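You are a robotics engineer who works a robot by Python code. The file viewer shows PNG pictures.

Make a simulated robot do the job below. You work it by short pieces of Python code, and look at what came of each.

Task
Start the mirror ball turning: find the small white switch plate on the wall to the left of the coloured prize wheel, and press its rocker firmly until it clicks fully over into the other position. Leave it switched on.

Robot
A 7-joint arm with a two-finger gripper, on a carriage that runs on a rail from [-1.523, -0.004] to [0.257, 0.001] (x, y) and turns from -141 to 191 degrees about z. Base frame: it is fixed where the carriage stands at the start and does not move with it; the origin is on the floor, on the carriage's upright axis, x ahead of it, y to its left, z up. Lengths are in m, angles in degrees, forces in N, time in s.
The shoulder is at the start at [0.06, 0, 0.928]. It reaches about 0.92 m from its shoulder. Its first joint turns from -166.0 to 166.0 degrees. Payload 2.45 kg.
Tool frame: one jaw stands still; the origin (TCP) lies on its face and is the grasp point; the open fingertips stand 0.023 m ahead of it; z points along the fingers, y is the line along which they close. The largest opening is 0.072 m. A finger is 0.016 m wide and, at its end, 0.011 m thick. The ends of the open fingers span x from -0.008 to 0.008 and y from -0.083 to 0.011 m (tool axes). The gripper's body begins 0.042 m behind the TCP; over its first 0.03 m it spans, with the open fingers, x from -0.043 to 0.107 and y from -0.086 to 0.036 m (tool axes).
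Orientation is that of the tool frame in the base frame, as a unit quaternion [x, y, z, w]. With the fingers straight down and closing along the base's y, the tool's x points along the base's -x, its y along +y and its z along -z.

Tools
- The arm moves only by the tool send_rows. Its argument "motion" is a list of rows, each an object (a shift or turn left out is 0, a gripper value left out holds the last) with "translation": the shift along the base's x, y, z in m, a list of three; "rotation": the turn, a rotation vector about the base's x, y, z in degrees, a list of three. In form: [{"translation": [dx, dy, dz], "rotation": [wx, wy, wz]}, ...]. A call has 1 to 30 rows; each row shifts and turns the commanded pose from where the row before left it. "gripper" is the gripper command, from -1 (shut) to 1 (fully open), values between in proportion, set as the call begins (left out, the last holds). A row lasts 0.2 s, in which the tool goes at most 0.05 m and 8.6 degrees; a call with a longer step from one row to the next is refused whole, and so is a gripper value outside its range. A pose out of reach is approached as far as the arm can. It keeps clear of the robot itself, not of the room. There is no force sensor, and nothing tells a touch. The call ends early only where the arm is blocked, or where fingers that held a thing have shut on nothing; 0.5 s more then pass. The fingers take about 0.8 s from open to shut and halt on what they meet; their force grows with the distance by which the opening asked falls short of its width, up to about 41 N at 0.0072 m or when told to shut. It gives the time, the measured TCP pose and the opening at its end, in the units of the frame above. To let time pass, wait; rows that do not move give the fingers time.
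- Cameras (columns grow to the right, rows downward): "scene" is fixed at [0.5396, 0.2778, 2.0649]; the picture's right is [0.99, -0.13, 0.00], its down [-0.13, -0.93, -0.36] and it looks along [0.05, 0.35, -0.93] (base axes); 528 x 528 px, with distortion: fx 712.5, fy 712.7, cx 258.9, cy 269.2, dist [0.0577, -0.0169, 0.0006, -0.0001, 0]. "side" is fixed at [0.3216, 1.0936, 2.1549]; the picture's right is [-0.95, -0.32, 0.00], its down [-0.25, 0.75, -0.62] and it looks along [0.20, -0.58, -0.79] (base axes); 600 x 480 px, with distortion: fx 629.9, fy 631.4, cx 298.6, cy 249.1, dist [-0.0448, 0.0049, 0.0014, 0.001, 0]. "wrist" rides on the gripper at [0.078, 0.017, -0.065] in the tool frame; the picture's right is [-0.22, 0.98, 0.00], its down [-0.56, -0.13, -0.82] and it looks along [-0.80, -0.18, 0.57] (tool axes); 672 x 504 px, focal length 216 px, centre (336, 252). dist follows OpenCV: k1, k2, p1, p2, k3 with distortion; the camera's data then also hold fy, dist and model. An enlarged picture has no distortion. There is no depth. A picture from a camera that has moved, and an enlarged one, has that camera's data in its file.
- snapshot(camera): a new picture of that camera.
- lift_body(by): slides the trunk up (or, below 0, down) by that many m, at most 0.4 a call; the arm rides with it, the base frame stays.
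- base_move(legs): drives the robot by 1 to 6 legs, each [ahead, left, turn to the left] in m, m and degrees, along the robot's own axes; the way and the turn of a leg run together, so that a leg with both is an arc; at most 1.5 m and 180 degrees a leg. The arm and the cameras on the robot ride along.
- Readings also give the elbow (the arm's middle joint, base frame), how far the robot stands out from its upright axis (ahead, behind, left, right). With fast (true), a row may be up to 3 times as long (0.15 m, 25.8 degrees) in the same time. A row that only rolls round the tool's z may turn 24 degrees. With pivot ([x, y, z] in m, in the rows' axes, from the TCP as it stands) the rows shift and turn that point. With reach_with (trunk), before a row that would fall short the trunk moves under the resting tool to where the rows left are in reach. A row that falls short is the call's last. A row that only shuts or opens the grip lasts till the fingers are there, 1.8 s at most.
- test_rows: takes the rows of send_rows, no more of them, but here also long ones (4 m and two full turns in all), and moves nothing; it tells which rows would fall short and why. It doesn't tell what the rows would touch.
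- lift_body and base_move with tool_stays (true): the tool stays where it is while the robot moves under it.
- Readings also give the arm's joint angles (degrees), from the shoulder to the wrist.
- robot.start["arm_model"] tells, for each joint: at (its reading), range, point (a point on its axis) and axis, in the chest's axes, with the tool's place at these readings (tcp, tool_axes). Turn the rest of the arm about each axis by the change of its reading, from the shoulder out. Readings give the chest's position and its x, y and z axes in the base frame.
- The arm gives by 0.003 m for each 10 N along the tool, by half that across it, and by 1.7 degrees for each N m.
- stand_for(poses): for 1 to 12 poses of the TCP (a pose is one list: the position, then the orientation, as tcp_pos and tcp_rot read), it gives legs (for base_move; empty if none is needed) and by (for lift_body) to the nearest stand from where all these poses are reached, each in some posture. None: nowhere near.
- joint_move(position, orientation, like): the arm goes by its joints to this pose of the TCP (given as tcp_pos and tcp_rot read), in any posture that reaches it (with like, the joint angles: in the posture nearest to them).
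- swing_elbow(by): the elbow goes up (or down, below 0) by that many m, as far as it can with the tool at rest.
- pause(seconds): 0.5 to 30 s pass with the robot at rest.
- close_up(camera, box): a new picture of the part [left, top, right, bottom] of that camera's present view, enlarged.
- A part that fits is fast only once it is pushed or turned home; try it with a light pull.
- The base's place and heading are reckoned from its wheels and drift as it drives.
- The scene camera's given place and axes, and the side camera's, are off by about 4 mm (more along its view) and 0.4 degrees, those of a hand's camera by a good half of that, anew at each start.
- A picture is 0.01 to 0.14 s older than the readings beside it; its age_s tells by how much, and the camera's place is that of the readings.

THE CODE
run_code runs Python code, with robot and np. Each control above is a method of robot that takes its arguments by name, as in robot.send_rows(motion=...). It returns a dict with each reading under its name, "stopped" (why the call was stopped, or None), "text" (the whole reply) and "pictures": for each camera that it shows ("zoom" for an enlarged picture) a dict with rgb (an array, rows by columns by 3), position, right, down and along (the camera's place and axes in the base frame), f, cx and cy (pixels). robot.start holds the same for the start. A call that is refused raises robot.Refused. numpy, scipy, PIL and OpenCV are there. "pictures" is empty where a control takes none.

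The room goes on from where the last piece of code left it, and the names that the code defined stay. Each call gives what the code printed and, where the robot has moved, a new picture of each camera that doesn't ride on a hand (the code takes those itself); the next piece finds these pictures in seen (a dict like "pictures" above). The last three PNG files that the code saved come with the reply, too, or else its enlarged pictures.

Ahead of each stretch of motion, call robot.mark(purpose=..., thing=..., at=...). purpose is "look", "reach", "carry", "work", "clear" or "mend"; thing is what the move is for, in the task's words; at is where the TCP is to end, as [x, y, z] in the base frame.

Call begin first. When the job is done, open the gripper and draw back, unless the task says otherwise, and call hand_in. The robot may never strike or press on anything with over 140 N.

Request:
begin()

```text
The code runs in /workdir/runs/start0.
clock: 0.0
tcp_pos: [0.3416, 0.2115, 1.329]
tcp_rot: [0.0, 1.0, 0.0, 0.0]
finger_gap: 0.0718
joint angles: [-48.1, 6.3, -13.6, 56.6, -69.5, 160.7, -35.8]
elbow: [0.1222, 0.0554, 1.3251]
trunk travel left (down, up): [-0.411, 0.179]
robot x, y, heading: [-0.0007, 0.0023, 0.1]
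stands out: [0.467, 1.733, 0.277, 0.219]
chest position: [0.0008, 0.0002, 0.9288]
chest axes: [[1.0, 0.0, 0.0], [0.0, 1.0, 0.0], [0.0, 0.0, 1.0]]
at 0 s; pictures: scene, side
```

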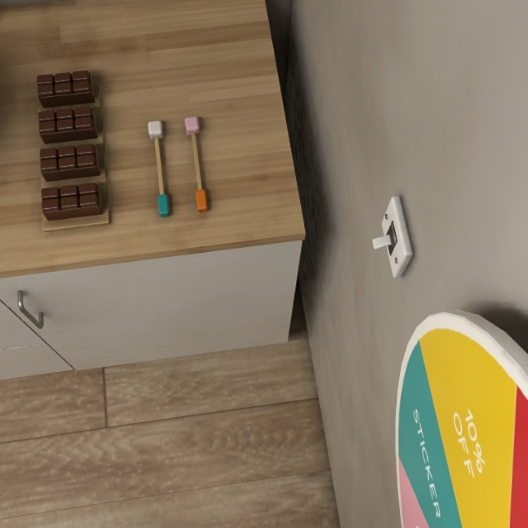

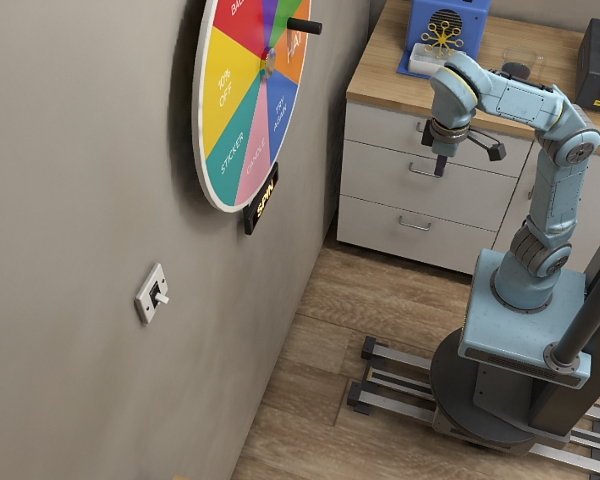

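```python
print(robot.start.keys())
print(robot.start['text'])
print(robot.start['arm_model'])
from PIL import Image
a=robot.close_up(camera='scene',box=[348,190,438,280])
b=robot.close_up(camera='side',box=[103,250,203,330])
for n,r in (('a',a),('b',b)):
    p=r['pictures']['zoom']
    print({k:v for k,v in p.items() if k!='rgb'},p['rgb'].shape)
    Image.fromarray(p['rgb']).save(n+'.png')
w=robot.snapshot(camera='wrist')
p=w['pictures']['wrist']
print({k:v for k,v in p.items() if k!='rgb'},p['rgb'].shape)
Image.fromarray(p['rgb']).save('w.png')
```

```text
dict_keys(['stopped', 'text', 'clock', 'tcp_pos', 'tcp_rot', 'finger_gap', 'joint angles', 'elbow', 'trunk travel left (down, up)', 'robot x, y, heading', 'stands out', 'chest position', 'chest axes', 'pictures', 'arm_model'])
clock: 0.0
tcp_pos: [0.3416, 0.2115, 1.329]
tcp_rot: [0.0, 1.0, 0.0, 0.0]
finger_gap: 0.0718
joint angles: [-48.1, 6.3, -13.6, 56.6, -69.5, 160.7, -35.8]
elbow: [0.1222, 0.0554, 1.3251]
trunk travel left (down, up): [-0.411, 0.179]
robot x, y, heading: [-0.0007, 0.0023, 0.1]
stands out: [0.467, 1.733, 0.277, 0.219]
chest position: [0.0008, 0.0002, 0.9288]
chest axes: [[1.0, 0.0, 0.0], [0.0, 1.0, 0.0], [0.0, 0.0, 1.0]]
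{'at': [-48.12, 6.28, -13.56, 56.63, -69.53, 160.67, -35.77], 'range': [[-164.0, 164.0], [-84.0, 118.0], [-147.0, 147.0], [2.0, 147.0], [-164.0, 164.0], [-164.0, 164.0], [-172.0, 172.0]], 'point': [[0.06, 0.0, -0.1684], [0.06, 0.0, 0.0], [0.0689, 0.0099, 0.121], [0.121, 0.0546, 0.3994], [0.1813, 0.0988, 0.4809], [0.341, 0.2123, 0.5818], [0.341, 0.2124, 0.5118]], 'axis': [[0.0, 0.0, -1.0], [-0.7446, 0.6675, 0.0], [0.073, 0.0815, 0.994], [-0.5683, 0.8224, -0.0257], [0.7246, 0.515, 0.4578], [0.5065, 0.7027, -0.4997], [0.0002, 0.0005, -1.0]], 'slides': [False, False, False, False, False, False, False], 'tcp': [0.341, 0.2124, 0.4002], 'tool_axes': [[-1.0, 0.0003, -0.0002], [0.0003, 1.0, 0.0005], [0.0002, 0.0005, -1.0]]}
{'position': array([0.5396, 0.2778, 2.0649]), 'right': array([ 0.991 , -0.1339,  0.    ]), 'down': array([-0.1251, -0.9257, -0.357 ]), 'along': array([ 0.0478,  0.3538, -0.9341]), 'f': 4185.9, 'cx': -521.6, 'cy': 464.6, 'age_s': 0.057} (528, 528, 3)
{'position': array([0.3216, 1.0936, 2.1549]), 'right': array([-0.9483, -0.3175,  0.    ]), 'down': array([-0.2501,  0.7471, -0.6159]), 'along': array([ 0.1955, -0.584 , -0.7878]), 'f': 3744.0, 'cx': 1169.2, 'cy': -4.0, 'age_s': 0.067} (479, 600, 3)
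{'position': array([0.2639, 0.2297, 1.3927]), 'right': array([ 2.188e-01,  9.758e-01, -8.000e-04]), 'down': array([ 0.5597, -0.1248,  0.8192]), 'along': array([ 0.7993, -0.1797, -0.5734]), 'f': 216.5, 'cx': 336.0, 'cy': 252.0, 'age_s': 0.037} (504, 672, 3)
at 0 s; pictures: a.png, b.png, w.png
```

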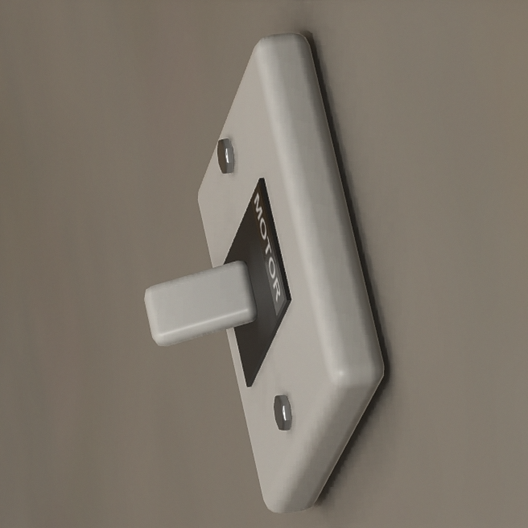

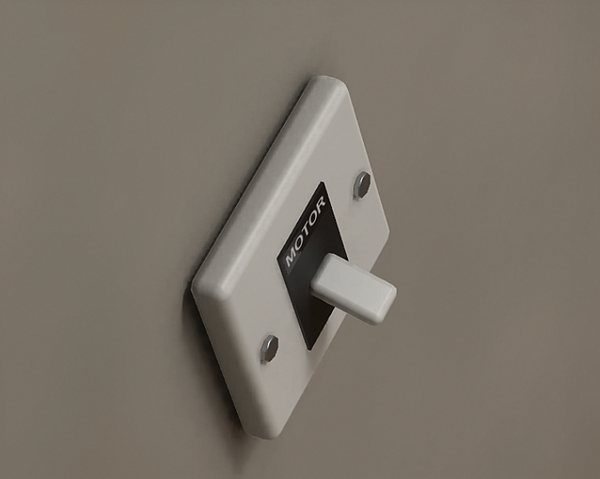

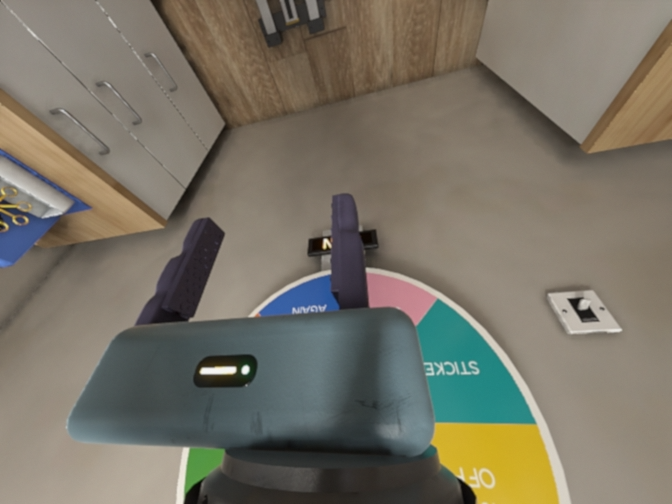

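```python
c=robot.close_up(camera='wrist',box=[528,270,640,354])
pc=c['pictures']['zoom'];Image.fromarray(pc['rgb']).save('c.png')
print({k:v for k,v in pc.items() if k!='rgb'},pc['rgb'].shape)
pa=a['pictures']['zoom'];pb=b['pictures']['zoom']
def ray(p,u,v):
    d=p['along']+p['right']*(u-p['cx'])/p['f']+p['down']*(v-p['cy'])/p['f']
    return np.array(p['position']),d/np.linalg.norm(d)
def tri(*rs):
    A=np.zeros((3,3));B=np.zeros(3)
    for o,d in rs:
        M=np.eye(3)-np.outer(d,d);A+=M;B+=M@o
    x=np.linalg.solve(A,B)
    return x,[np.linalg.norm(np.cross(x-o,d)) for o,d in rs]
def proj(p,x):
    d=np.array(x)-p['position'];z=d@p['along']
    return np.array([p['cx']+p['f']*(d@p['right'])/z,p['cy']+p['f']*(d@p['down'])/z])
np.set_printoptions(precision=4,suppress=True)
pts={'screwL':((225,156),(270,348)),'screwR':((282,412),(363,185)),
'blkTL':((262,178),(277,257)),'blkTR':((290,299),(323,182)),'blkBR':((248,386),(353,275)),
'tip':((153,316),(387,305))}
for k,(u,v) in pts.items():
    print(k,*tri(ray(pa,*u),ray(pb,*v)))
Image.fromarray(pa['rgb'][200:420,110:330]).resize((880,880),Image.BICUBIC).save('a2.png')
Image.fromarray(pb['rgb'][170:370,240:440]).resize((800,800),Image.BICUBIC).save('b2.png')
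```

```text
{'position': array([0.2639, 0.2297, 1.3927]), 'right': array([ 2.188e-01,  9.758e-01, -8.000e-04]), 'down': array([ 0.5597, -0.1248,  0.8192]), 'along': array([ 0.7993, -0.1797, -0.5734]), 'f': 1299.1, 'cx': -1152.0, 'cy': -108.0, 'age_s': 0.037} (504, 672, 3)
screwL [0.7459 0.6306 1.2598] [np.float64(0.0010754157612654063), np.float64(0.0010754157612655102)]
screwR [0.7458 0.5715 1.2602] [np.float64(0.0012107537563097463), np.float64(0.0012107537563098396)]
blkTL [0.7467 0.6146 1.2828] [np.float64(0.0008584254969059008), np.float64(0.000858425496905802)]
blkTR [0.7465 0.5873 1.2827] [np.float64(0.0012838056432832455), np.float64(0.001283805643283309)]
blkBR [0.7461 0.5873 1.2355] [np.float64(0.0013312603066142072), np.float64(0.0013312603066139269)]
tip [0.7261 0.6008 1.2485] [np.float64(0.0013000310519806365), np.float64(0.0013000310519808826)]
at 0 s; pictures: c.png, a2.png, b2.png
```

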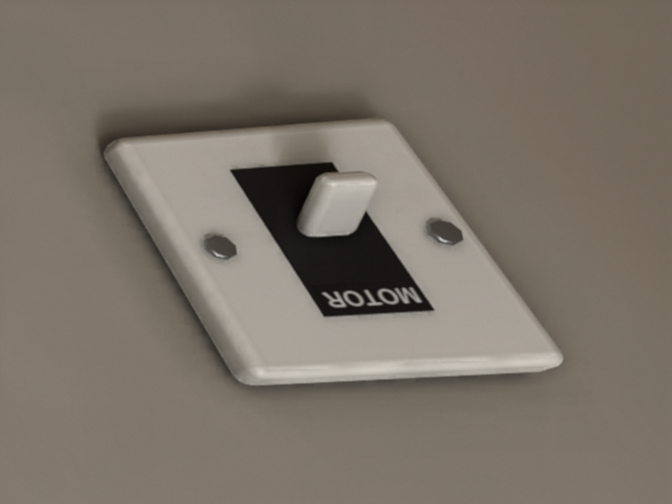

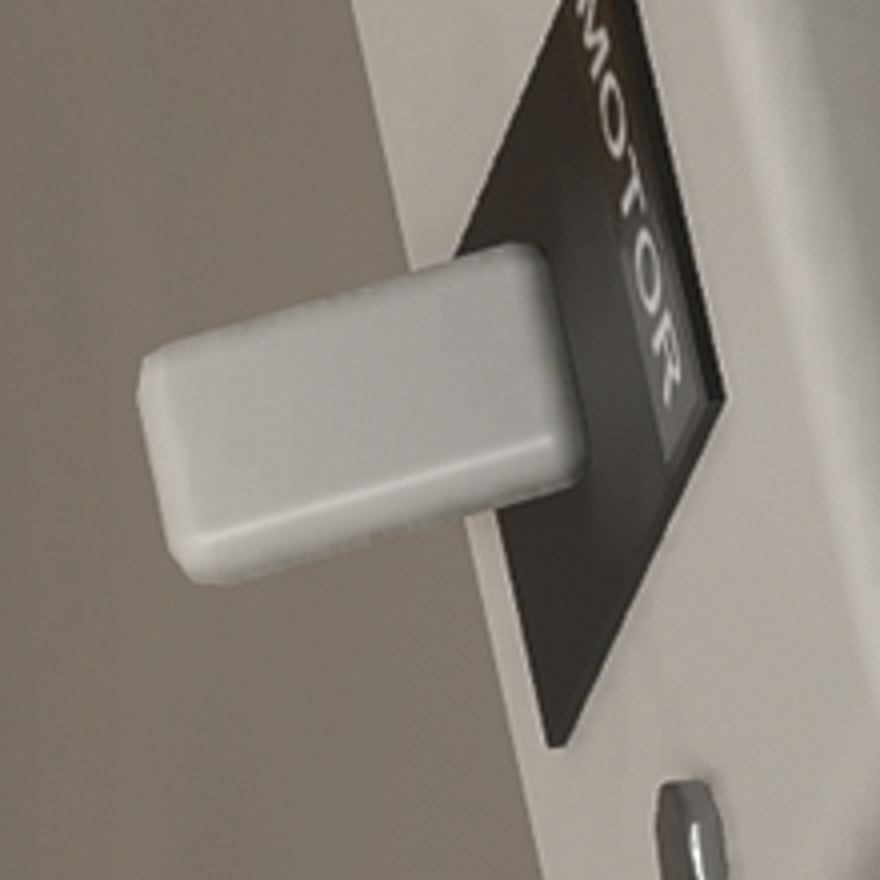

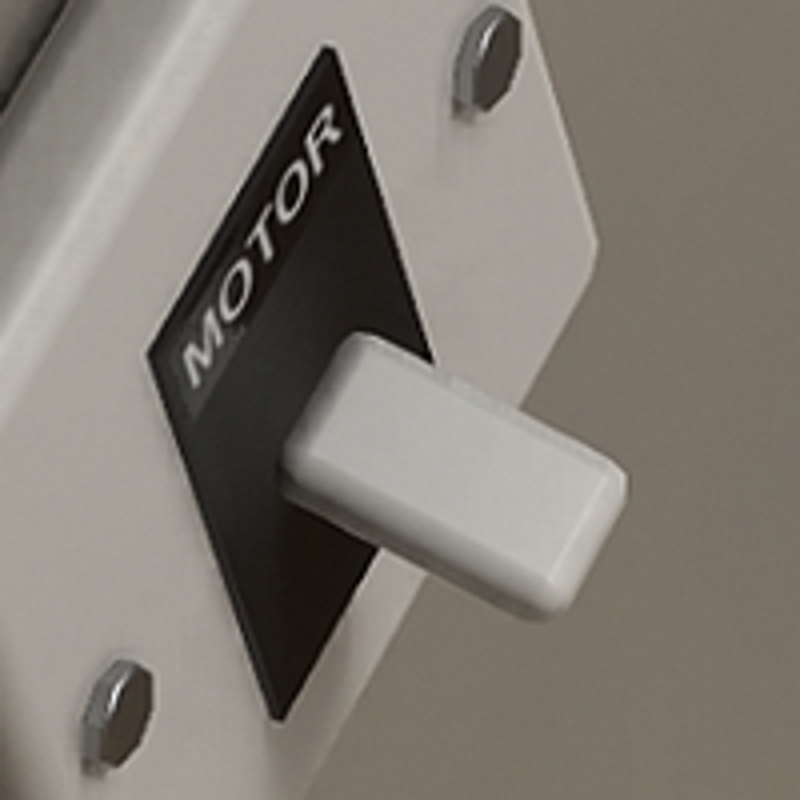

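```python
from scipy.spatial.transform import Rotation as R
ptsC={'screwL':(446,232),'screwR':(221,247),'blkTL':(434,310),'blkTR':(325,316),'blkBR':(231,169),'tip':(347,178)}
for k,(u,v) in pts.items():
    x,_=tri(ray(pa,*u),ray(pb,*v))
    x3,e=tri(ray(pa,*u),ray(pb,*v),ray(pc,*ptsC[k]))
    print(k,proj(pc,x),ptsC[k],x3,np.array(e))
ps=robot.start['pictures']['side'];pn=robot.start['pictures']['scene'];pw=w['pictures']['wrist']
def onx(p,u,v,x):
    o,d=ray(p,u,v);return o+d*(x-o[0])/d[0]
print('wheel teal/yellow rim',tri(ray(ps,206,160),ray(pn,419,343),ray(pw,535,424)))
print('teal/pink rim',tri(ray(ps,234,205),ray(pn,399,457),ray(pw,437,298)))
for x in (0.70,0.72):
    print('hub',onx(ps,268,62,x),'peg',onx(ps,290,24,x))
q=(R.from_euler('y',-90,degrees=True)*R.from_quat([0,1,0,0])).as_quat()
print(q,R.from_quat(q).as_matrix())
poses=[[0.712,0.601,1.225,*q],[0.712,0.601,1.275,*q],[0.64,0.601,1.225,*q]]
print(robot.stand_for(poses=[[float(v) for v in p] for p in poses]))
```

```text
screwL [505.0525 261.7142] (446, 232) [0.7493 0.6286 1.2512] [0.0056 0.0025 0.0044]
screwR [274.8878 277.2262] (221, 247) [0.7492 0.569  1.2513] [0.0057 0.0026 0.0044]
blkTL [494.6278 344.0407] (434, 310) [0.7502 0.6127 1.2741] [0.0056 0.0026 0.0044]
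blkTR [383.521  349.2863] (325, 316) [0.75   0.585  1.2739] [0.0058 0.0027 0.0044]
blkBR [283.8634 196.5775] (231, 169) [0.7495 0.585  1.2264] [0.0058 0.0026 0.0044]
tip [409.9844 209.7572] (347, 178) [0.7296 0.5984 1.239 ] [0.0062 0.0028 0.0047]
wheel teal/yellow rim (array([0.7103, 0.4236, 1.4197]), [np.float64(0.003701465811562829), np.float64(0.005441728475379619), np.float64(0.0042145942604215145)])
teal/pink rim (array([0.7105, 0.3409, 1.2208]), [np.float64(0.0037043010924355095), np.float64(0.005489950996777893), np.float64(0.0037177077496601298)])
hub [0.7    0.1466 1.4303] peg [0.7    0.0179 1.4336]
hub [0.72   0.0965 1.392 ] peg [ 0.72   -0.039   1.3955]
[0.     0.7071 0.     0.7071] [[-0.  0.  1.]
 [ 0.  1.  0.]
 [-1.  0. -0.]]
{'stopped': None, 'text': 'legs: [[0.2544, 0.0007, 0.0], [0.0, 0.0, 30.0]]\nby: 0.1', 'legs': [[0.2544, 0.0007, 0.0], [0.0, 0.0, 30.0]], 'by': 0.1, 'pictures': {}}
at 0 s; pictures: scene, side
```

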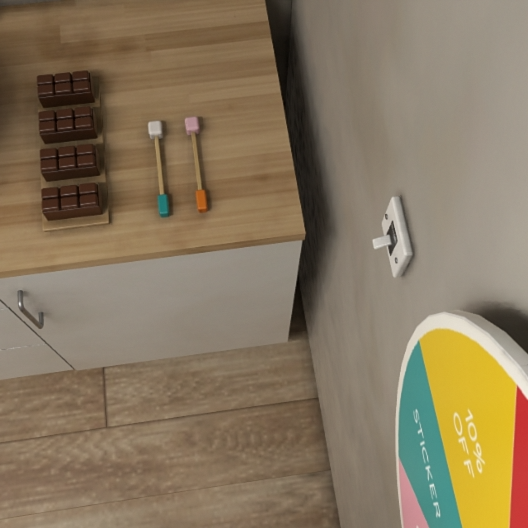

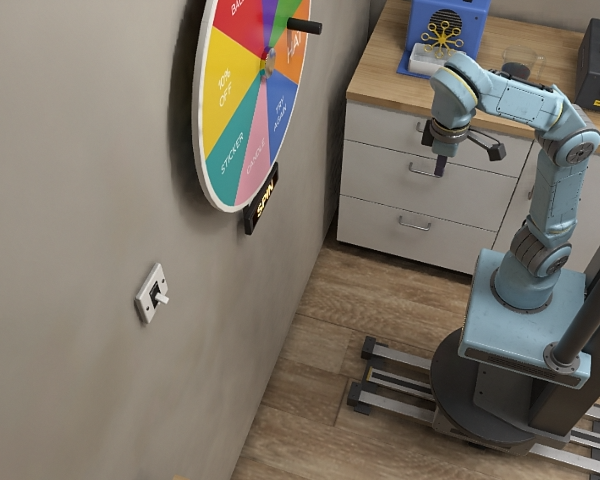

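```python
am=robot.start['arm_model']
P=np.array(am['point']);AX=np.array(am['axis']);q0=np.array(am['at'])
def fk(qq):
    T=np.eye(4);out=[]
    for i in range(7):
        out.append((T@np.r_[P[i],1])[:3])
        Rm=R.from_rotvec(AX[i]/np.linalg.norm(AX[i])*np.radians(qq[i]-q0[i])).as_matrix()
        M=np.eye(4);M[:3,:3]=Rm;M[:3,3]=P[i]-Rm@P[i];T=T@M
    return (T@np.r_[am['tcp'],1])[:3],T[:3,:3]@np.array(am['tool_axes']).T,np.array(out)
print(np.linalg.norm(P[3]-P[1]),np.linalg.norm(P[5]-P[3]))
R0=R.from_quat([0,1,0,0]);p0=np.array(robot.start['tcp_pos'])
def rows_to(pa_,Ra,pb_,Rb,n):
    d=(np.array(pb_)-pa_)/n;rv=(Rb*Ra.inv()).as_rotvec(degrees=True)/n
    return [{'translation':d.tolist(),'rotation':rv.tolist()} for _ in range(n)]
for yaw in (0,15,25):
  for fwd,lift in ((0.25,0),(0.24,0.1),(0.24,0.15)):
    Rt=R.from_euler('z',yaw,degrees=True)*R.from_quat(q)
    off=np.array([fwd,0,lift]);z=Rt.apply([0,0,1])
    A=np.array([0.66,0.6,1.22])-0.023*z-off
    rows=rows_to(p0,R0,A,Rt,14)+[{'translation':[0.04,0,0]}]*2+[{'translation':[0,0,0.025]}]*2
    print(yaw,fwd,lift,np.linalg.norm(A+[0.08,0,0.05]-0.1816*z-[0.06,0,0.9288]),robot.test_rows(motion=rows)['text'])
```

```text
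0.4077039612267705 0.3264032015774355
0 0.25 0 0.7261009571678032 every row is in reach
0 0.24 0.1 0.6881791917807454 every row is in reach
0 0.24 0.15 0.6722875872719948 every row is in reach
15 0.25 0 0.6853268587731768 every row is in reach
15 0.24 0.1 0.6451204033936107 every row is in reach
15 0.24 0.15 0.6281403783189988 every row is in reach
25 0.25 0 0.6632850604390262 every row is in reach
25 0.24 0.1 0.6218508341532145 every row is in reach
25 0.24 0.15 0.604217229096497 every row is in reach
at 0 s; pictures: scene, side
```

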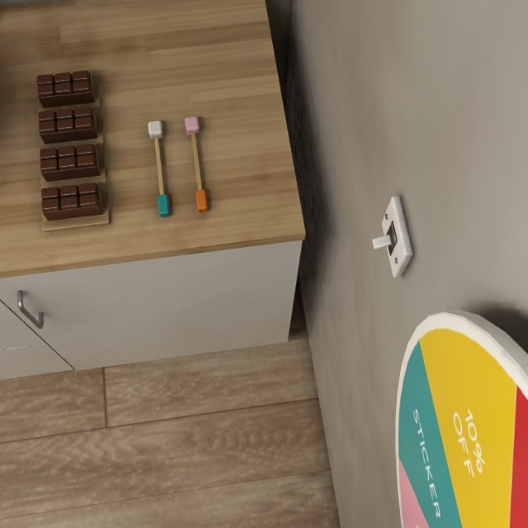

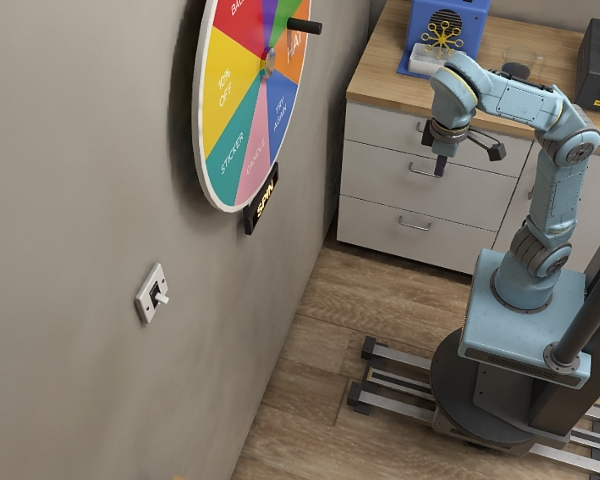

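```python
Rt=R.from_euler('z',12,degrees=True)*R.from_quat(q);zt=Rt.apply([0,0,1])
pre=np.array([0.672,0.595,1.222])-0.023*zt
A=pre-[0.24,0,0]
rows=rows_to(p0,R0,A,Rt,12)
t=robot.test_rows(motion=rows+[{'translation':[0.035,0.004,0]}]*2+[{'translation':[0,0,0.025]}]*2)['text'];print(t)
if 'every row' in t:
    robot.mark(purpose='reach',thing='rocker of the white switch plate',at=pre.tolist())
    r=robot.send_rows(motion=rows,gripper=-1);print(r['text'])
    if r['stopped'] is None and np.linalg.norm(np.array(r['tcp_pos'])-A)<0.01:
        r=robot.base_move(legs=[[0.24,0,0]]);print(r['text'])
        w2=robot.snapshot(camera='wrist');Image.fromarray(w2['pictures']['wrist']['rgb']).save('w.png')
```

```text
every row is in reach
clock: 3.0
tcp_pos: [0.4094, 0.5916, 1.2221]
tcp_rot: [-0.076, 0.703, 0.076, 0.703]
finger_gap: 0.0
joint angles: [-79.0, 33.5, -11.1, 67.9, -109.1, 66.7, 84.7]
elbow: [0.1156, 0.2498, 1.2464]
joints allow a turn about the tool's z of: [90.0, -260.0]
trunk travel left (down, up): [-0.411, 0.179]
robot x, y, heading: [-0.0007, 0.0023, 0.1]
stands out: [0.467, 1.733, 0.612, 0.219]
chest position: [0.0007, -0.0002, 0.9288]
chest axes: [[1.0, 0.0, 0.0001], [0.0, 1.0, 0.0005], [-0.0001, -0.0005, 1.0]]
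clock: 5.0
tcp_pos: [0.6493, 0.5927, 1.222]
tcp_rot: [-0.075, 0.703, 0.076, 0.703]
finger_gap: 0.0
joint angles: [-79.0, 33.5, -11.2, 68.1, -109.3, 66.7, 85.0]
elbow: [0.3559, 0.25, 1.2465]
trunk travel left (down, up): [-0.411, 0.179]
robot x, y, heading: [0.2432, -0.0016, -0.0]
stands out: [0.434, 1.973, 0.613, 0.219]
chest position: [0.24, 0.0005, 0.9284]
chest axes: [[1.0, 0.001, 0.0], [-0.001, 1.0, -0.0001], [0.0, 0.0001, 1.0]]
at 5 s; pictures: scene, side, w.png
```

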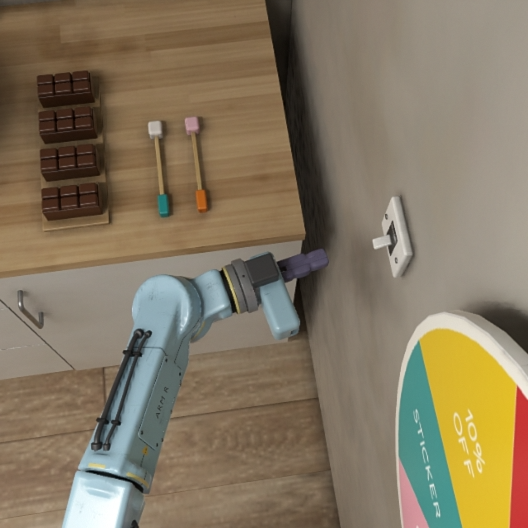

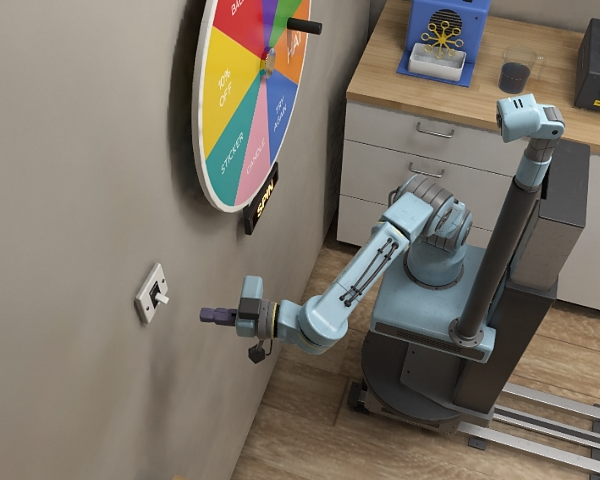

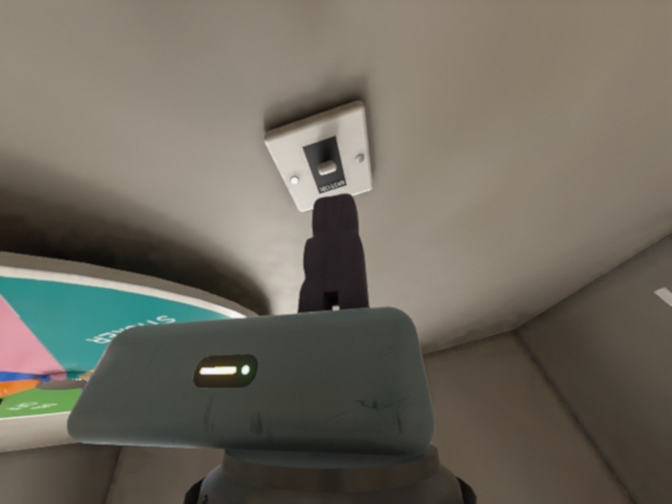

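```python
a2=robot.close_up(camera='scene',box=[295,190,415,310])['pictures']['zoom']
b2=robot.close_up(camera='side',box=[128,258,228,338])['pictures']['zoom']
c2=robot.close_up(camera='wrist',box=[246,95,406,215])['pictures']['zoom']
for n,p in (('a',a2),('b',b2),('c',c2)):
    im=Image.fromarray(p['rgb']);im.resize((im.width*2,im.height*2),Image.BICUBIC).save(n+'.png')
tp=np.array(r['tcp_pos']);Rn=R.from_quat(r['tcp_rot'])
for x in (-0.008,0.008):
  for y in (-0.011,0.011):
    X=tp+Rn.apply([x,y,0.023]);print(x,y,X,2*proj(a2,X),2*proj(b2,X),2*proj(c2,X))
for k,(u,v) in pts.items():
    x,_=tri(ray(pa,*u),ray(pb,*v));print(k,2*proj(a2,x),2*proj(b2,x),2*proj(c2,x))
```

```text
-0.008 -0.011 [0.6741 0.5868 1.23  ] [327.5248 662.7763] [851.9211 601.8492] [ 629.228  1067.6402]
-0.008 0.011 [0.6694 0.6083 1.23  ] [270.0967 528.723 ] [820.4262 730.1899] [ 946.6178 1017.8194]
0.008 -0.011 [0.6741 0.5868 1.214 ] [316.9101 702.5579] [865.4261 660.7579] [558.5751 894.1337]
0.008 0.011 [0.6694 0.6083 1.214 ] [260.5025 570.3696] [834.461 788.347] [910.7373 832.2402]
screwL [795.7889 237.0962] [232.104  599.6117] [990.3129 657.2413]
screwR [880.1357 621.317 ] [417.801  272.8272] [457.4569 837.559 ]
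blkTL [852.4933 269.4946] [247.6129 417.6161] [878.8174 867.0668]
blkTR [891.4945 452.2519] [336.942  266.5573] [653.1276 940.8718]
blkBR [828.6478 582.5756] [397.0156 453.0281] [523.3957 582.7354]
tip [686.361  477.5741] [465.1671 513.2274] [732.5677 772.7264]
at 5 s; pictures: a.png, b.png, c.png
```

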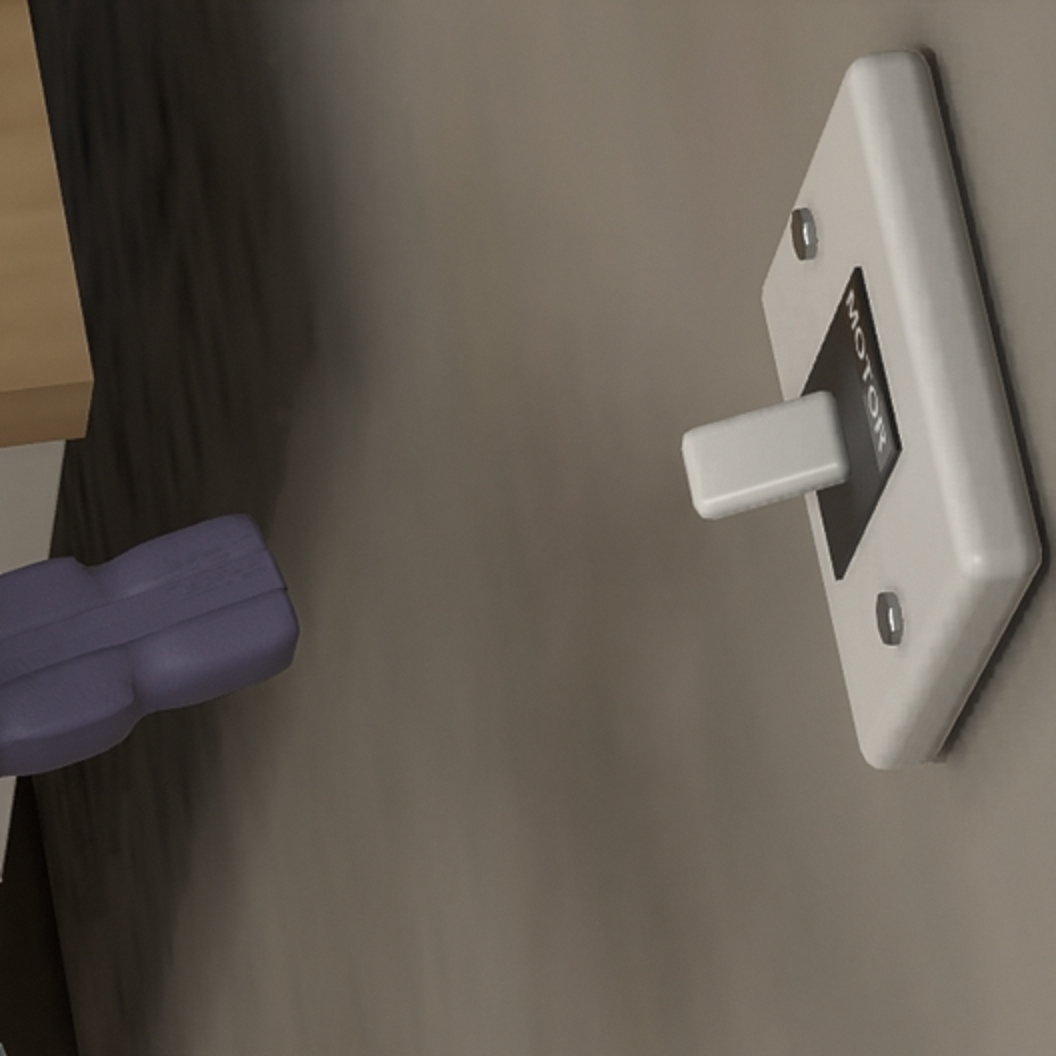

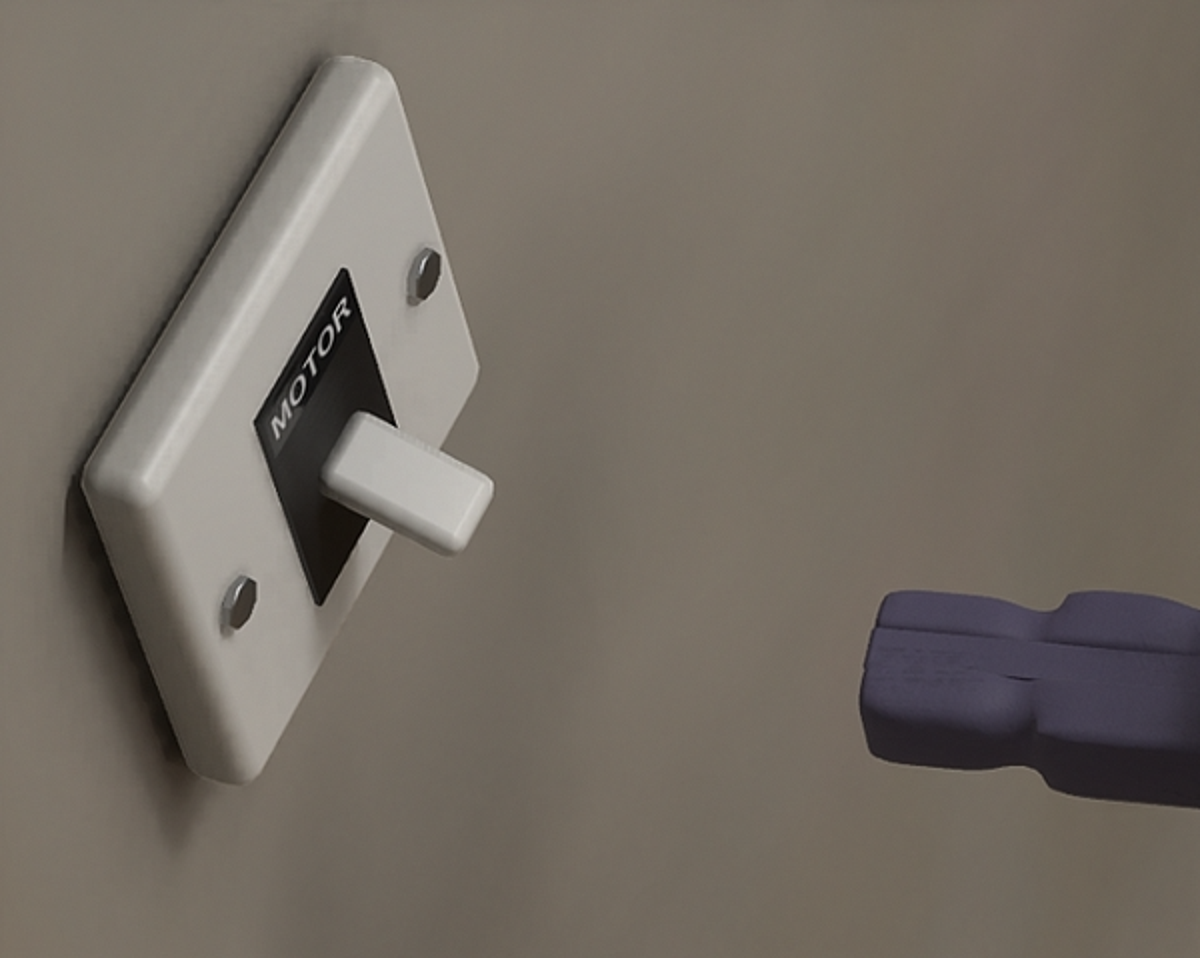

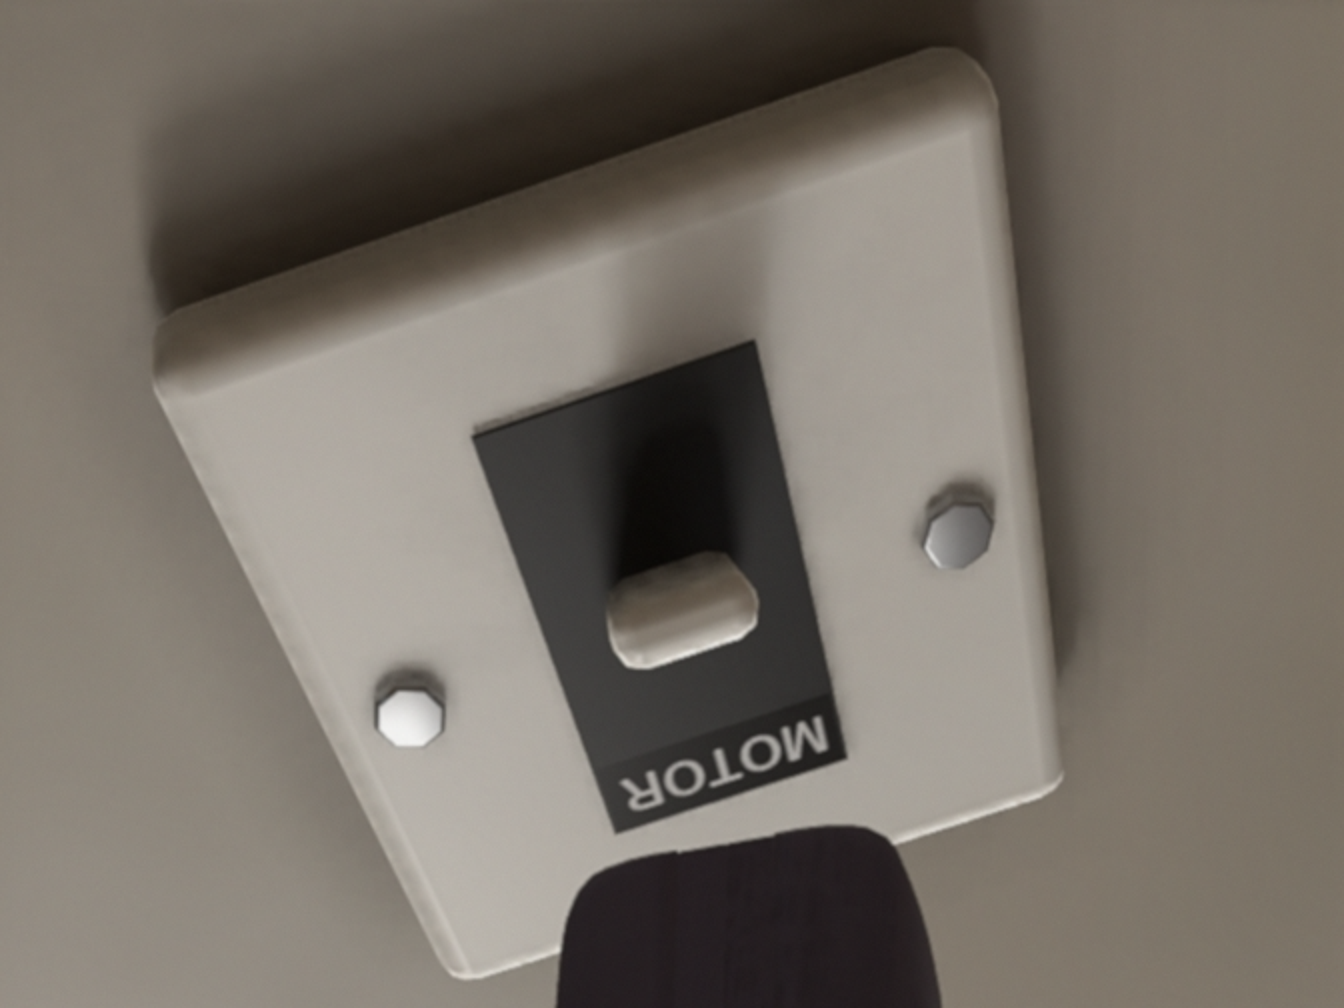

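```python
C2={'screwL':(957,536),'screwR':(410,717),'blkTL':(848,758),'blkTR':(616,833),'blkBR':(473,437),'tip':(684,612)}
A2={'screwL':(800,234),'screwR':(885,618),'blkTL':(857,268),'blkTR':(897,449),'blkBR':(837,579),'tip':(690,478)}
B2={'screwL':(242,603),'screwR':(428,274),'blkTL':(256,420),'blkTR':(347,268),'tip':(474,520)}
h=lambda p,uv:ray(p,uv[0]/2,uv[1]/2)
for k in C2:
    x,e=tri(h(c2,C2[k]),ray(pc,*ptsC[k]));x2,e2=tri(h(c2,C2[k]),h(a2,A2[k]))
    print(k,'wrist-wrist',x,np.array(e),'wrist-scene',x2,np.array(e2))
    if k in B2: print('   wrist-side',tri(h(c2,C2[k]),h(b2,B2[k]))[0],'fixed',tri(h(a2,A2[k]),h(b2,B2[k]))[0])
# pad edge at finger end (top), -y side and +y side
for ua,ub,y in (((287,588),(876,627),-0.003),((266,548),(866,667),0.003)):
    x,e=tri(h(a2,ua),h(b2,ub));print(x,np.array(e),tp+Rn.apply([-0.007,y,0.023]))
```

```text
screwL wrist-wrist [0.7528 0.629  1.2484] [0.0016 0.0016] wrist-scene [0.7501 0.6326 1.2494] [0.0029 0.0029]
   wrist-side [0.7493 0.6275 1.2485] fixed [0.7455 0.6307 1.2597]
screwR wrist-wrist [0.7539 0.5698 1.2486] [0.0018 0.0018] wrist-scene [0.7496 0.5738 1.2482] [0.0024 0.0024]
   wrist-side [0.75   0.5685 1.2495] fixed [0.7454 0.5714 1.2605]
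blkTL wrist-wrist [0.7539 0.6134 1.2711] [0.0016 0.0016] wrist-scene [0.751  0.6168 1.2717] [0.0027 0.0027]
   wrist-side [0.7508 0.6118 1.2717] fixed [0.7465 0.6146 1.2826]
blkTR wrist-wrist [0.7544 0.5858 1.2712] [0.0017 0.0017] wrist-scene [0.7507 0.5896 1.271 ] [0.0026 0.0026]
   wrist-side [0.7508 0.5843 1.2719] fixed [0.7462 0.5872 1.2829]
blkBR wrist-wrist [0.7543 0.5858 1.2235] [0.0018 0.0018] wrist-scene [0.7503 0.5895 1.2239] [0.0024 0.0024]
tip wrist-wrist [0.735  0.5997 1.2355] [0.0016 0.0016] wrist-scene [0.7301 0.6033 1.2349] [0.0027 0.0027]
   wrist-side [0.7303 0.5979 1.2355] fixed [0.7259 0.6009 1.2473]
[0.6672 0.5949 1.2392] [0.0016 0.0016] [0.6724 0.5946 1.229 ]
[0.6656 0.6015 1.2391] [0.0014 0.0014] [0.6711 0.6005 1.229 ]
at 5 s; pictures: none, as the robot has not moved
```

```python
under=np.array([0.7405,0.600,1.217])-0.023*zt
d=under-tp
robot.mark(purpose='reach',thing='rocker of the white switch plate',at=under.tolist())
rows=[{'translation':[d[0]*fx,d[1]*fz,d[2]*fz]} for fx,fz in ((0.3,0.5),(0.35,0.5),(0.23,0),(0.12,0))]
r=robot.send_rows(motion=rows);print(r['text'])
if r['stopped'] is None and np.linalg.norm(np.array(r['tcp_pos'])-under)<0.003:
    Image.fromarray(robot.close_up(camera='side',box=[113,258,213,338])['pictures']['zoom']['rgb']).save('a.png')
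    top=under+[0,0,0.028]
    robot.mark(purpose='work',thing='rocker of the white switch plate',at=top.tolist())
    r=robot.send_rows(motion=[{'translation':[0,0,s]} for s in (0.008,0.007,0.006,0.004,0.003)]);print(r['text'])
Image.fromarray(robot.close_up(camera='side',box=[113,258,213,338])['pictures']['zoom']['rgb']).save('b.png')
Image.fromarray(robot.close_up(camera='scene',box=[348,190,438,280])['pictures']['zoom']['rgb']).save('c.png')
```

```text
clock: 6.2
tcp_pos: [0.7177, 0.5947, 1.2164]
tcp_rot: [-0.075, 0.703, 0.076, 0.703]
finger_gap: 0.0
joint angles: [-71.5, 38.1, -9.9, 60.6, -106.5, 59.6, 84.7]
elbow: [0.3995, 0.2671, 1.2259]
joints allow a turn about the tool's z of: [90.0, -250.0]
trunk travel left (down, up): [-0.411, 0.179]
robot x, y, heading: [0.2382, 0.0011, 0.3]
stands out: [0.503, 1.974, 0.615, 0.218]
chest position: [0.2405, 0.0004, 0.9284]
chest axes: [[1.0, 0.001, 0.0001], [-0.001, 1.0, 0.0], [-0.0001, 0.0, 1.0]]
clock: 7.4
tcp_pos: [0.7164, 0.5958, 1.2414]
tcp_rot: [-0.075, 0.704, 0.075, 0.702]
finger_gap: 0.0
joint angles: [-70.9, 38.1, -9.0, 55.7, -103.0, 60.0, 78.1]
elbow: [0.398, 0.2624, 1.2232]
joints allow a turn about the tool's z of: [90.0, -250.0]
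trunk travel left (down, up): [-0.411, 0.179]
robot x, y, heading: [0.2382, 0.0011, 0.3]
stands out: [0.502, 1.974, 0.615, 0.218]
chest position: [0.2415, 0.0016, 0.9269]
chest axes: [[1.0, 0.0009, -0.0002], [-0.0009, 1.0, -0.0001], [0.0002, 0.0001, 1.0]]
at 9 s; pictures: scene, side, a.png, b.png, c.png
```

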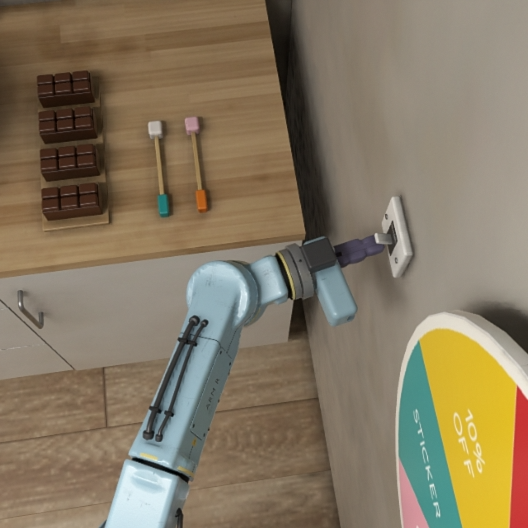

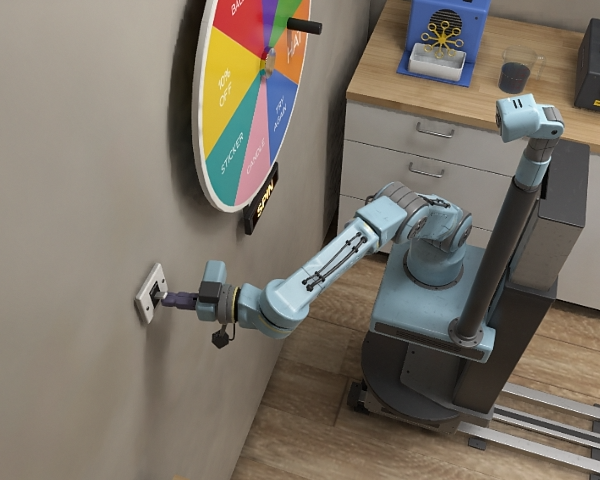

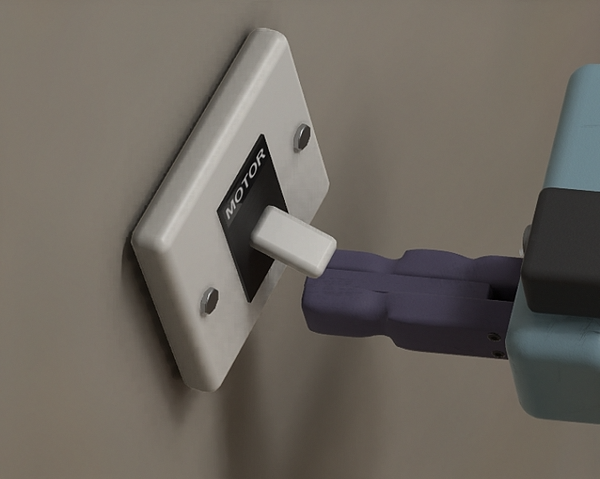

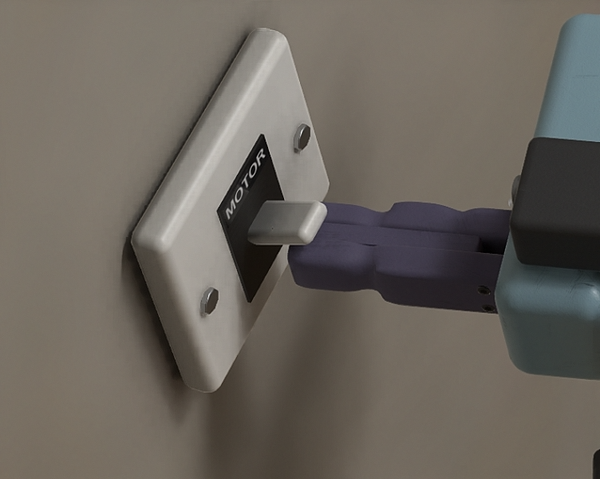

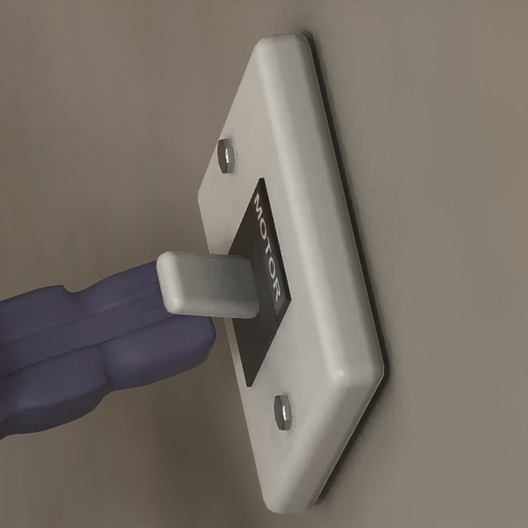

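```python
b3=robot.close_up(camera='side',box=[113,258,213,338])['pictures']['zoom']
a3=robot.close_up(camera='scene',box=[348,190,438,280])['pictures']['zoom']
x,e=tri(ray(a3,169,282),ray(b3,313,222));piv=np.array([0.7465,0.601,1.2592])
print(x,e,np.degrees(np.arctan2(x[2]-piv[2],piv[0]-x[0])))
```

```text
[0.727  0.6009 1.2664] [np.float64(0.001069995939754004), np.float64(0.0010699959397540725)] 20.314970403298332
at 12 s; pictures: 032_zoom.png, 033_zoom.png
```

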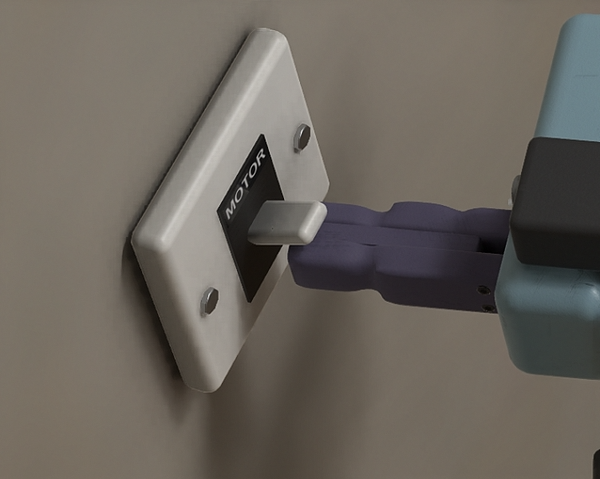

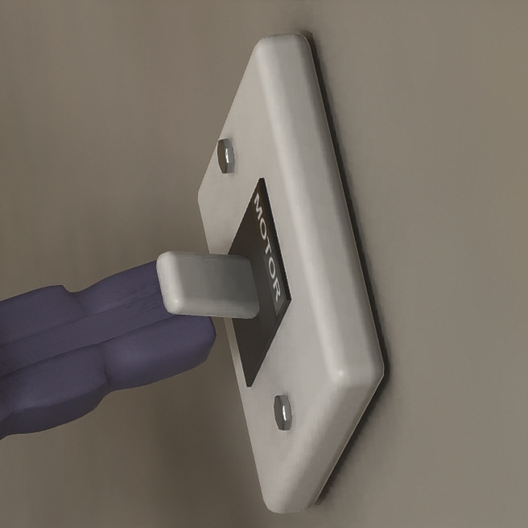

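```python
for th in (-35,-30,-25,-20,15,20,25,30,35):
    t_=piv+0.02*np.array([-np.cos(np.radians(th)),0,np.sin(np.radians(th))])
    db=proj(b3,t_)-proj(b3,piv);da=proj(a3,t_)-proj(a3,piv)
    print(th,round(db[1]/db[0],3),round(da[1]/da[0],3))
Image.fromarray(b3['rgb'][160:310,220:370]).resize((900,900),Image.BICUBIC).save('b.png')
Image.fromarray(a3['rgb'][220:370,130:280]).resize((900,900),Image.BICUBIC).save('a.png')
rr=robot.close_up(camera='wrist',box=[246,120,446,270]);print(rr['text'])
Image.fromarray(rr['pictures']['zoom']['rgb']).save('c.png')
```

```text
-35 0.637 -0.364
-30 0.583 -0.326
-25 0.532 -0.29
-20 0.483 -0.256
15 0.134 -0.018
20 0.072 0.023
25 0.004 0.069
30 -0.073 0.12
35 -0.164 0.18
3.36 times; it has an f, cx and cy of its own
at 14 s; pictures: b.png, a.png, c.png
```

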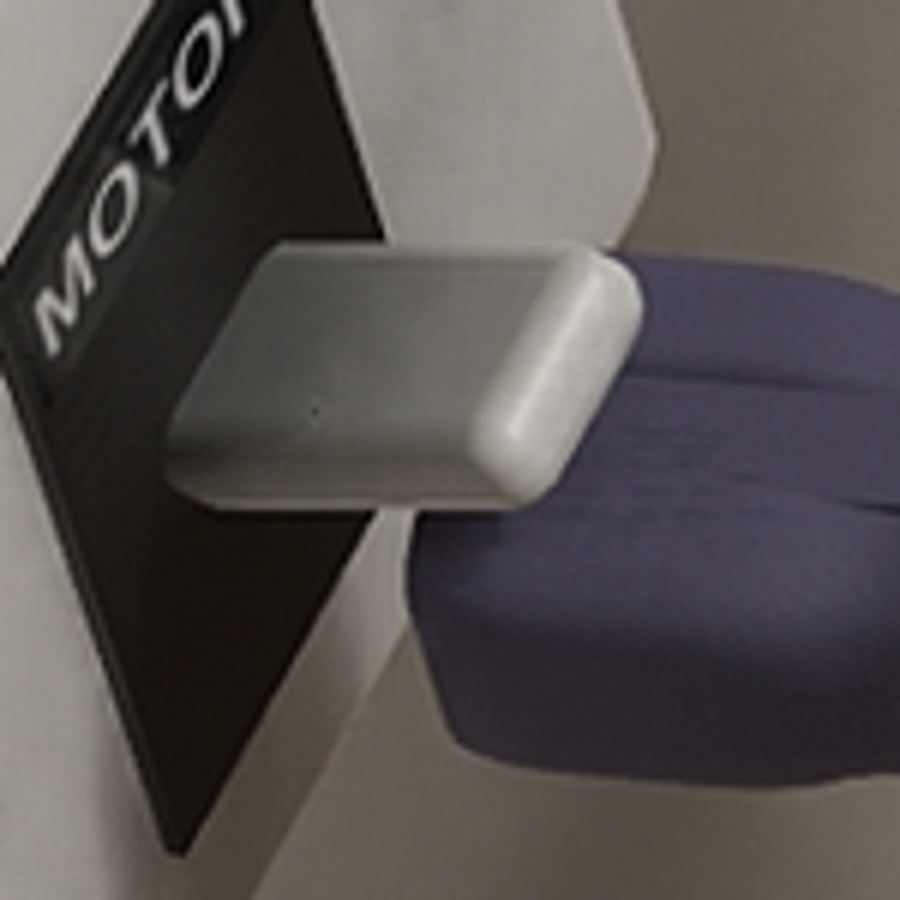

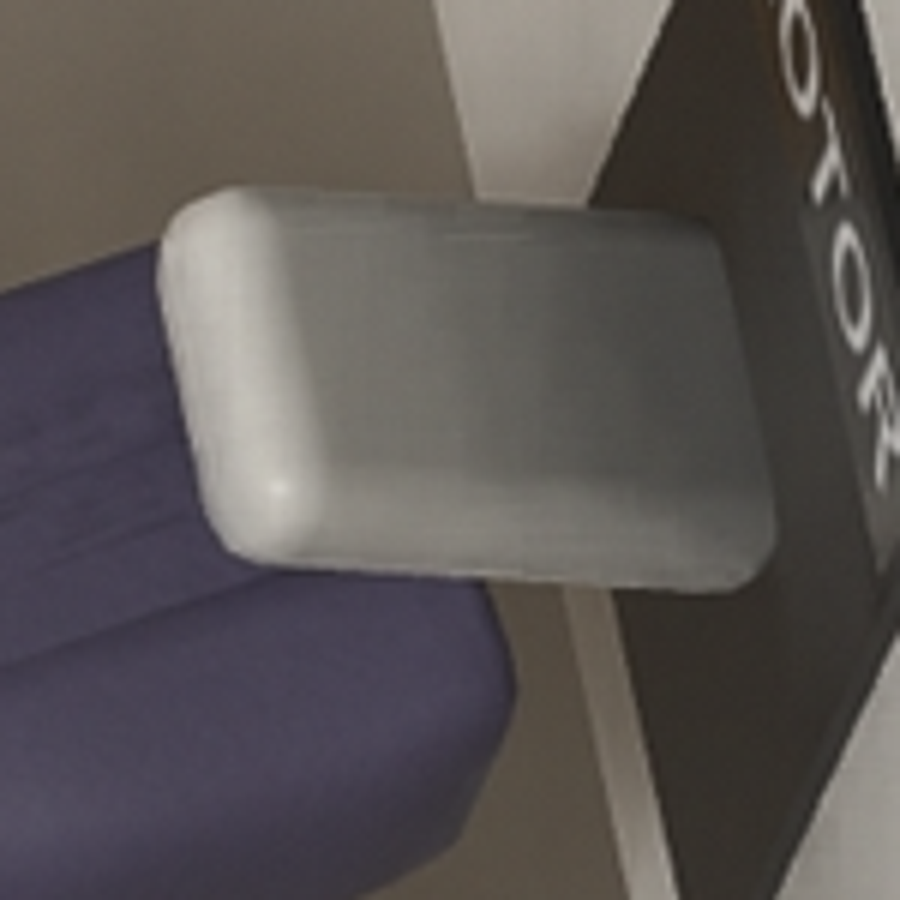

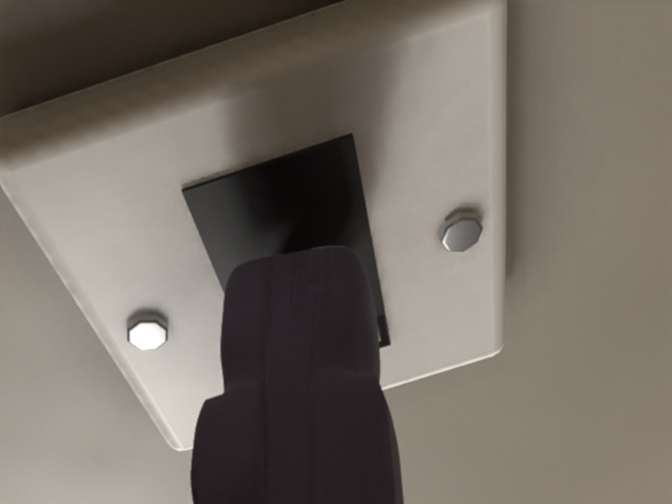

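```python
end=np.array(r['tcp_pos'])+[-0.14,-0.02,-0.003]
robot.mark(purpose='clear',thing='rocker of the white switch plate',at=end.tolist())
r=robot.send_rows(motion=[{'translation':[-0.01,0,-0.006]},{'translation':[-0.025,0,0]},{'translation':[-0.04,-0.007,0],'gripper':1},{'translation':[-0.04,-0.008,0]},{'translation':[-0.025,-0.005,0]}]);print(r['text'])
Image.fromarray(robot.close_up(camera='side',box=[113,258,213,338])['pictures']['zoom']['rgb']).save('b.png')
Image.fromarray(robot.close_up(camera='scene',box=[348,190,438,280])['pictures']['zoom']['rgb']).save('a.png')
Image.fromarray(robot.snapshot(camera='wrist')['pictures']['wrist']['rgb']).save('w.png')
```

```text
Traceback (most recent call last):
  File "code11", line 3, in <module>
    r=robot.send_rows(motion=[{'translation':[-0.01,0,-0.006]},{'translation':[-0.025,0,0]},{'translation':[-0.04,-0.007,0],'gripper':1},{'translation':[-0.04,-0.008,0]},{'translation':[-0.025,-0.005,0]}]);print(r['text'])
Refused: a row must be an object with the names that the interface gives
at 14 s; pictures: none, as the robot has not moved
```

```python
robot.mark(purpose='clear',thing='rocker of the white switch plate',at=end.tolist())
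r=robot.send_rows(motion=[{'translation':[-0.012,0,-0.006]},{'translation':[-0.028,0,0]},{'translation':[-0.04,-0.007,0]},{'translation':[-0.04,-0.008,0]},{'translation':[-0.02,-0.005,0]}],gripper=1);print(r['text'])
Image.fromarray(robot.close_up(camera='side',box=[113,258,213,338])['pictures']['zoom']['rgb']).save('b.png')
Image.fromarray(robot.close_up(camera='scene',box=[348,190,438,280])['pictures']['zoom']['rgb']).save('a.png')
Image.fromarray(robot.snapshot(camera='wrist')['pictures']['wrist']['rgb']).save('w.png')
```

```text
clock: 15.9
tcp_pos: [0.5774, 0.5759, 1.2388]
tcp_rot: [-0.076, 0.703, 0.075, 0.703]
finger_gap: 0.0722
joint angles: [-87.2, 27.7, -12.5, 75.2, -111.2, 74.6, 82.9]
elbow: [0.3197, 0.221, 1.2691]
joints allow a turn about the tool's z of: [90.0, -250.0]
trunk travel left (down, up): [-0.411, 0.179]
robot x, y, heading: [0.2383, 0.0011, 0.3]
stands out: [0.378, 1.974, 0.595, 0.218]
chest position: [0.2414, 0.0015, 0.9271]
chest axes: [[1.0, 0.001, 0.0], [-0.001, 1.0, 0.0], [0.0, 0.0, 1.0]]
at 18 s; pictures: scene, side, b.png, a.png, w.png
```

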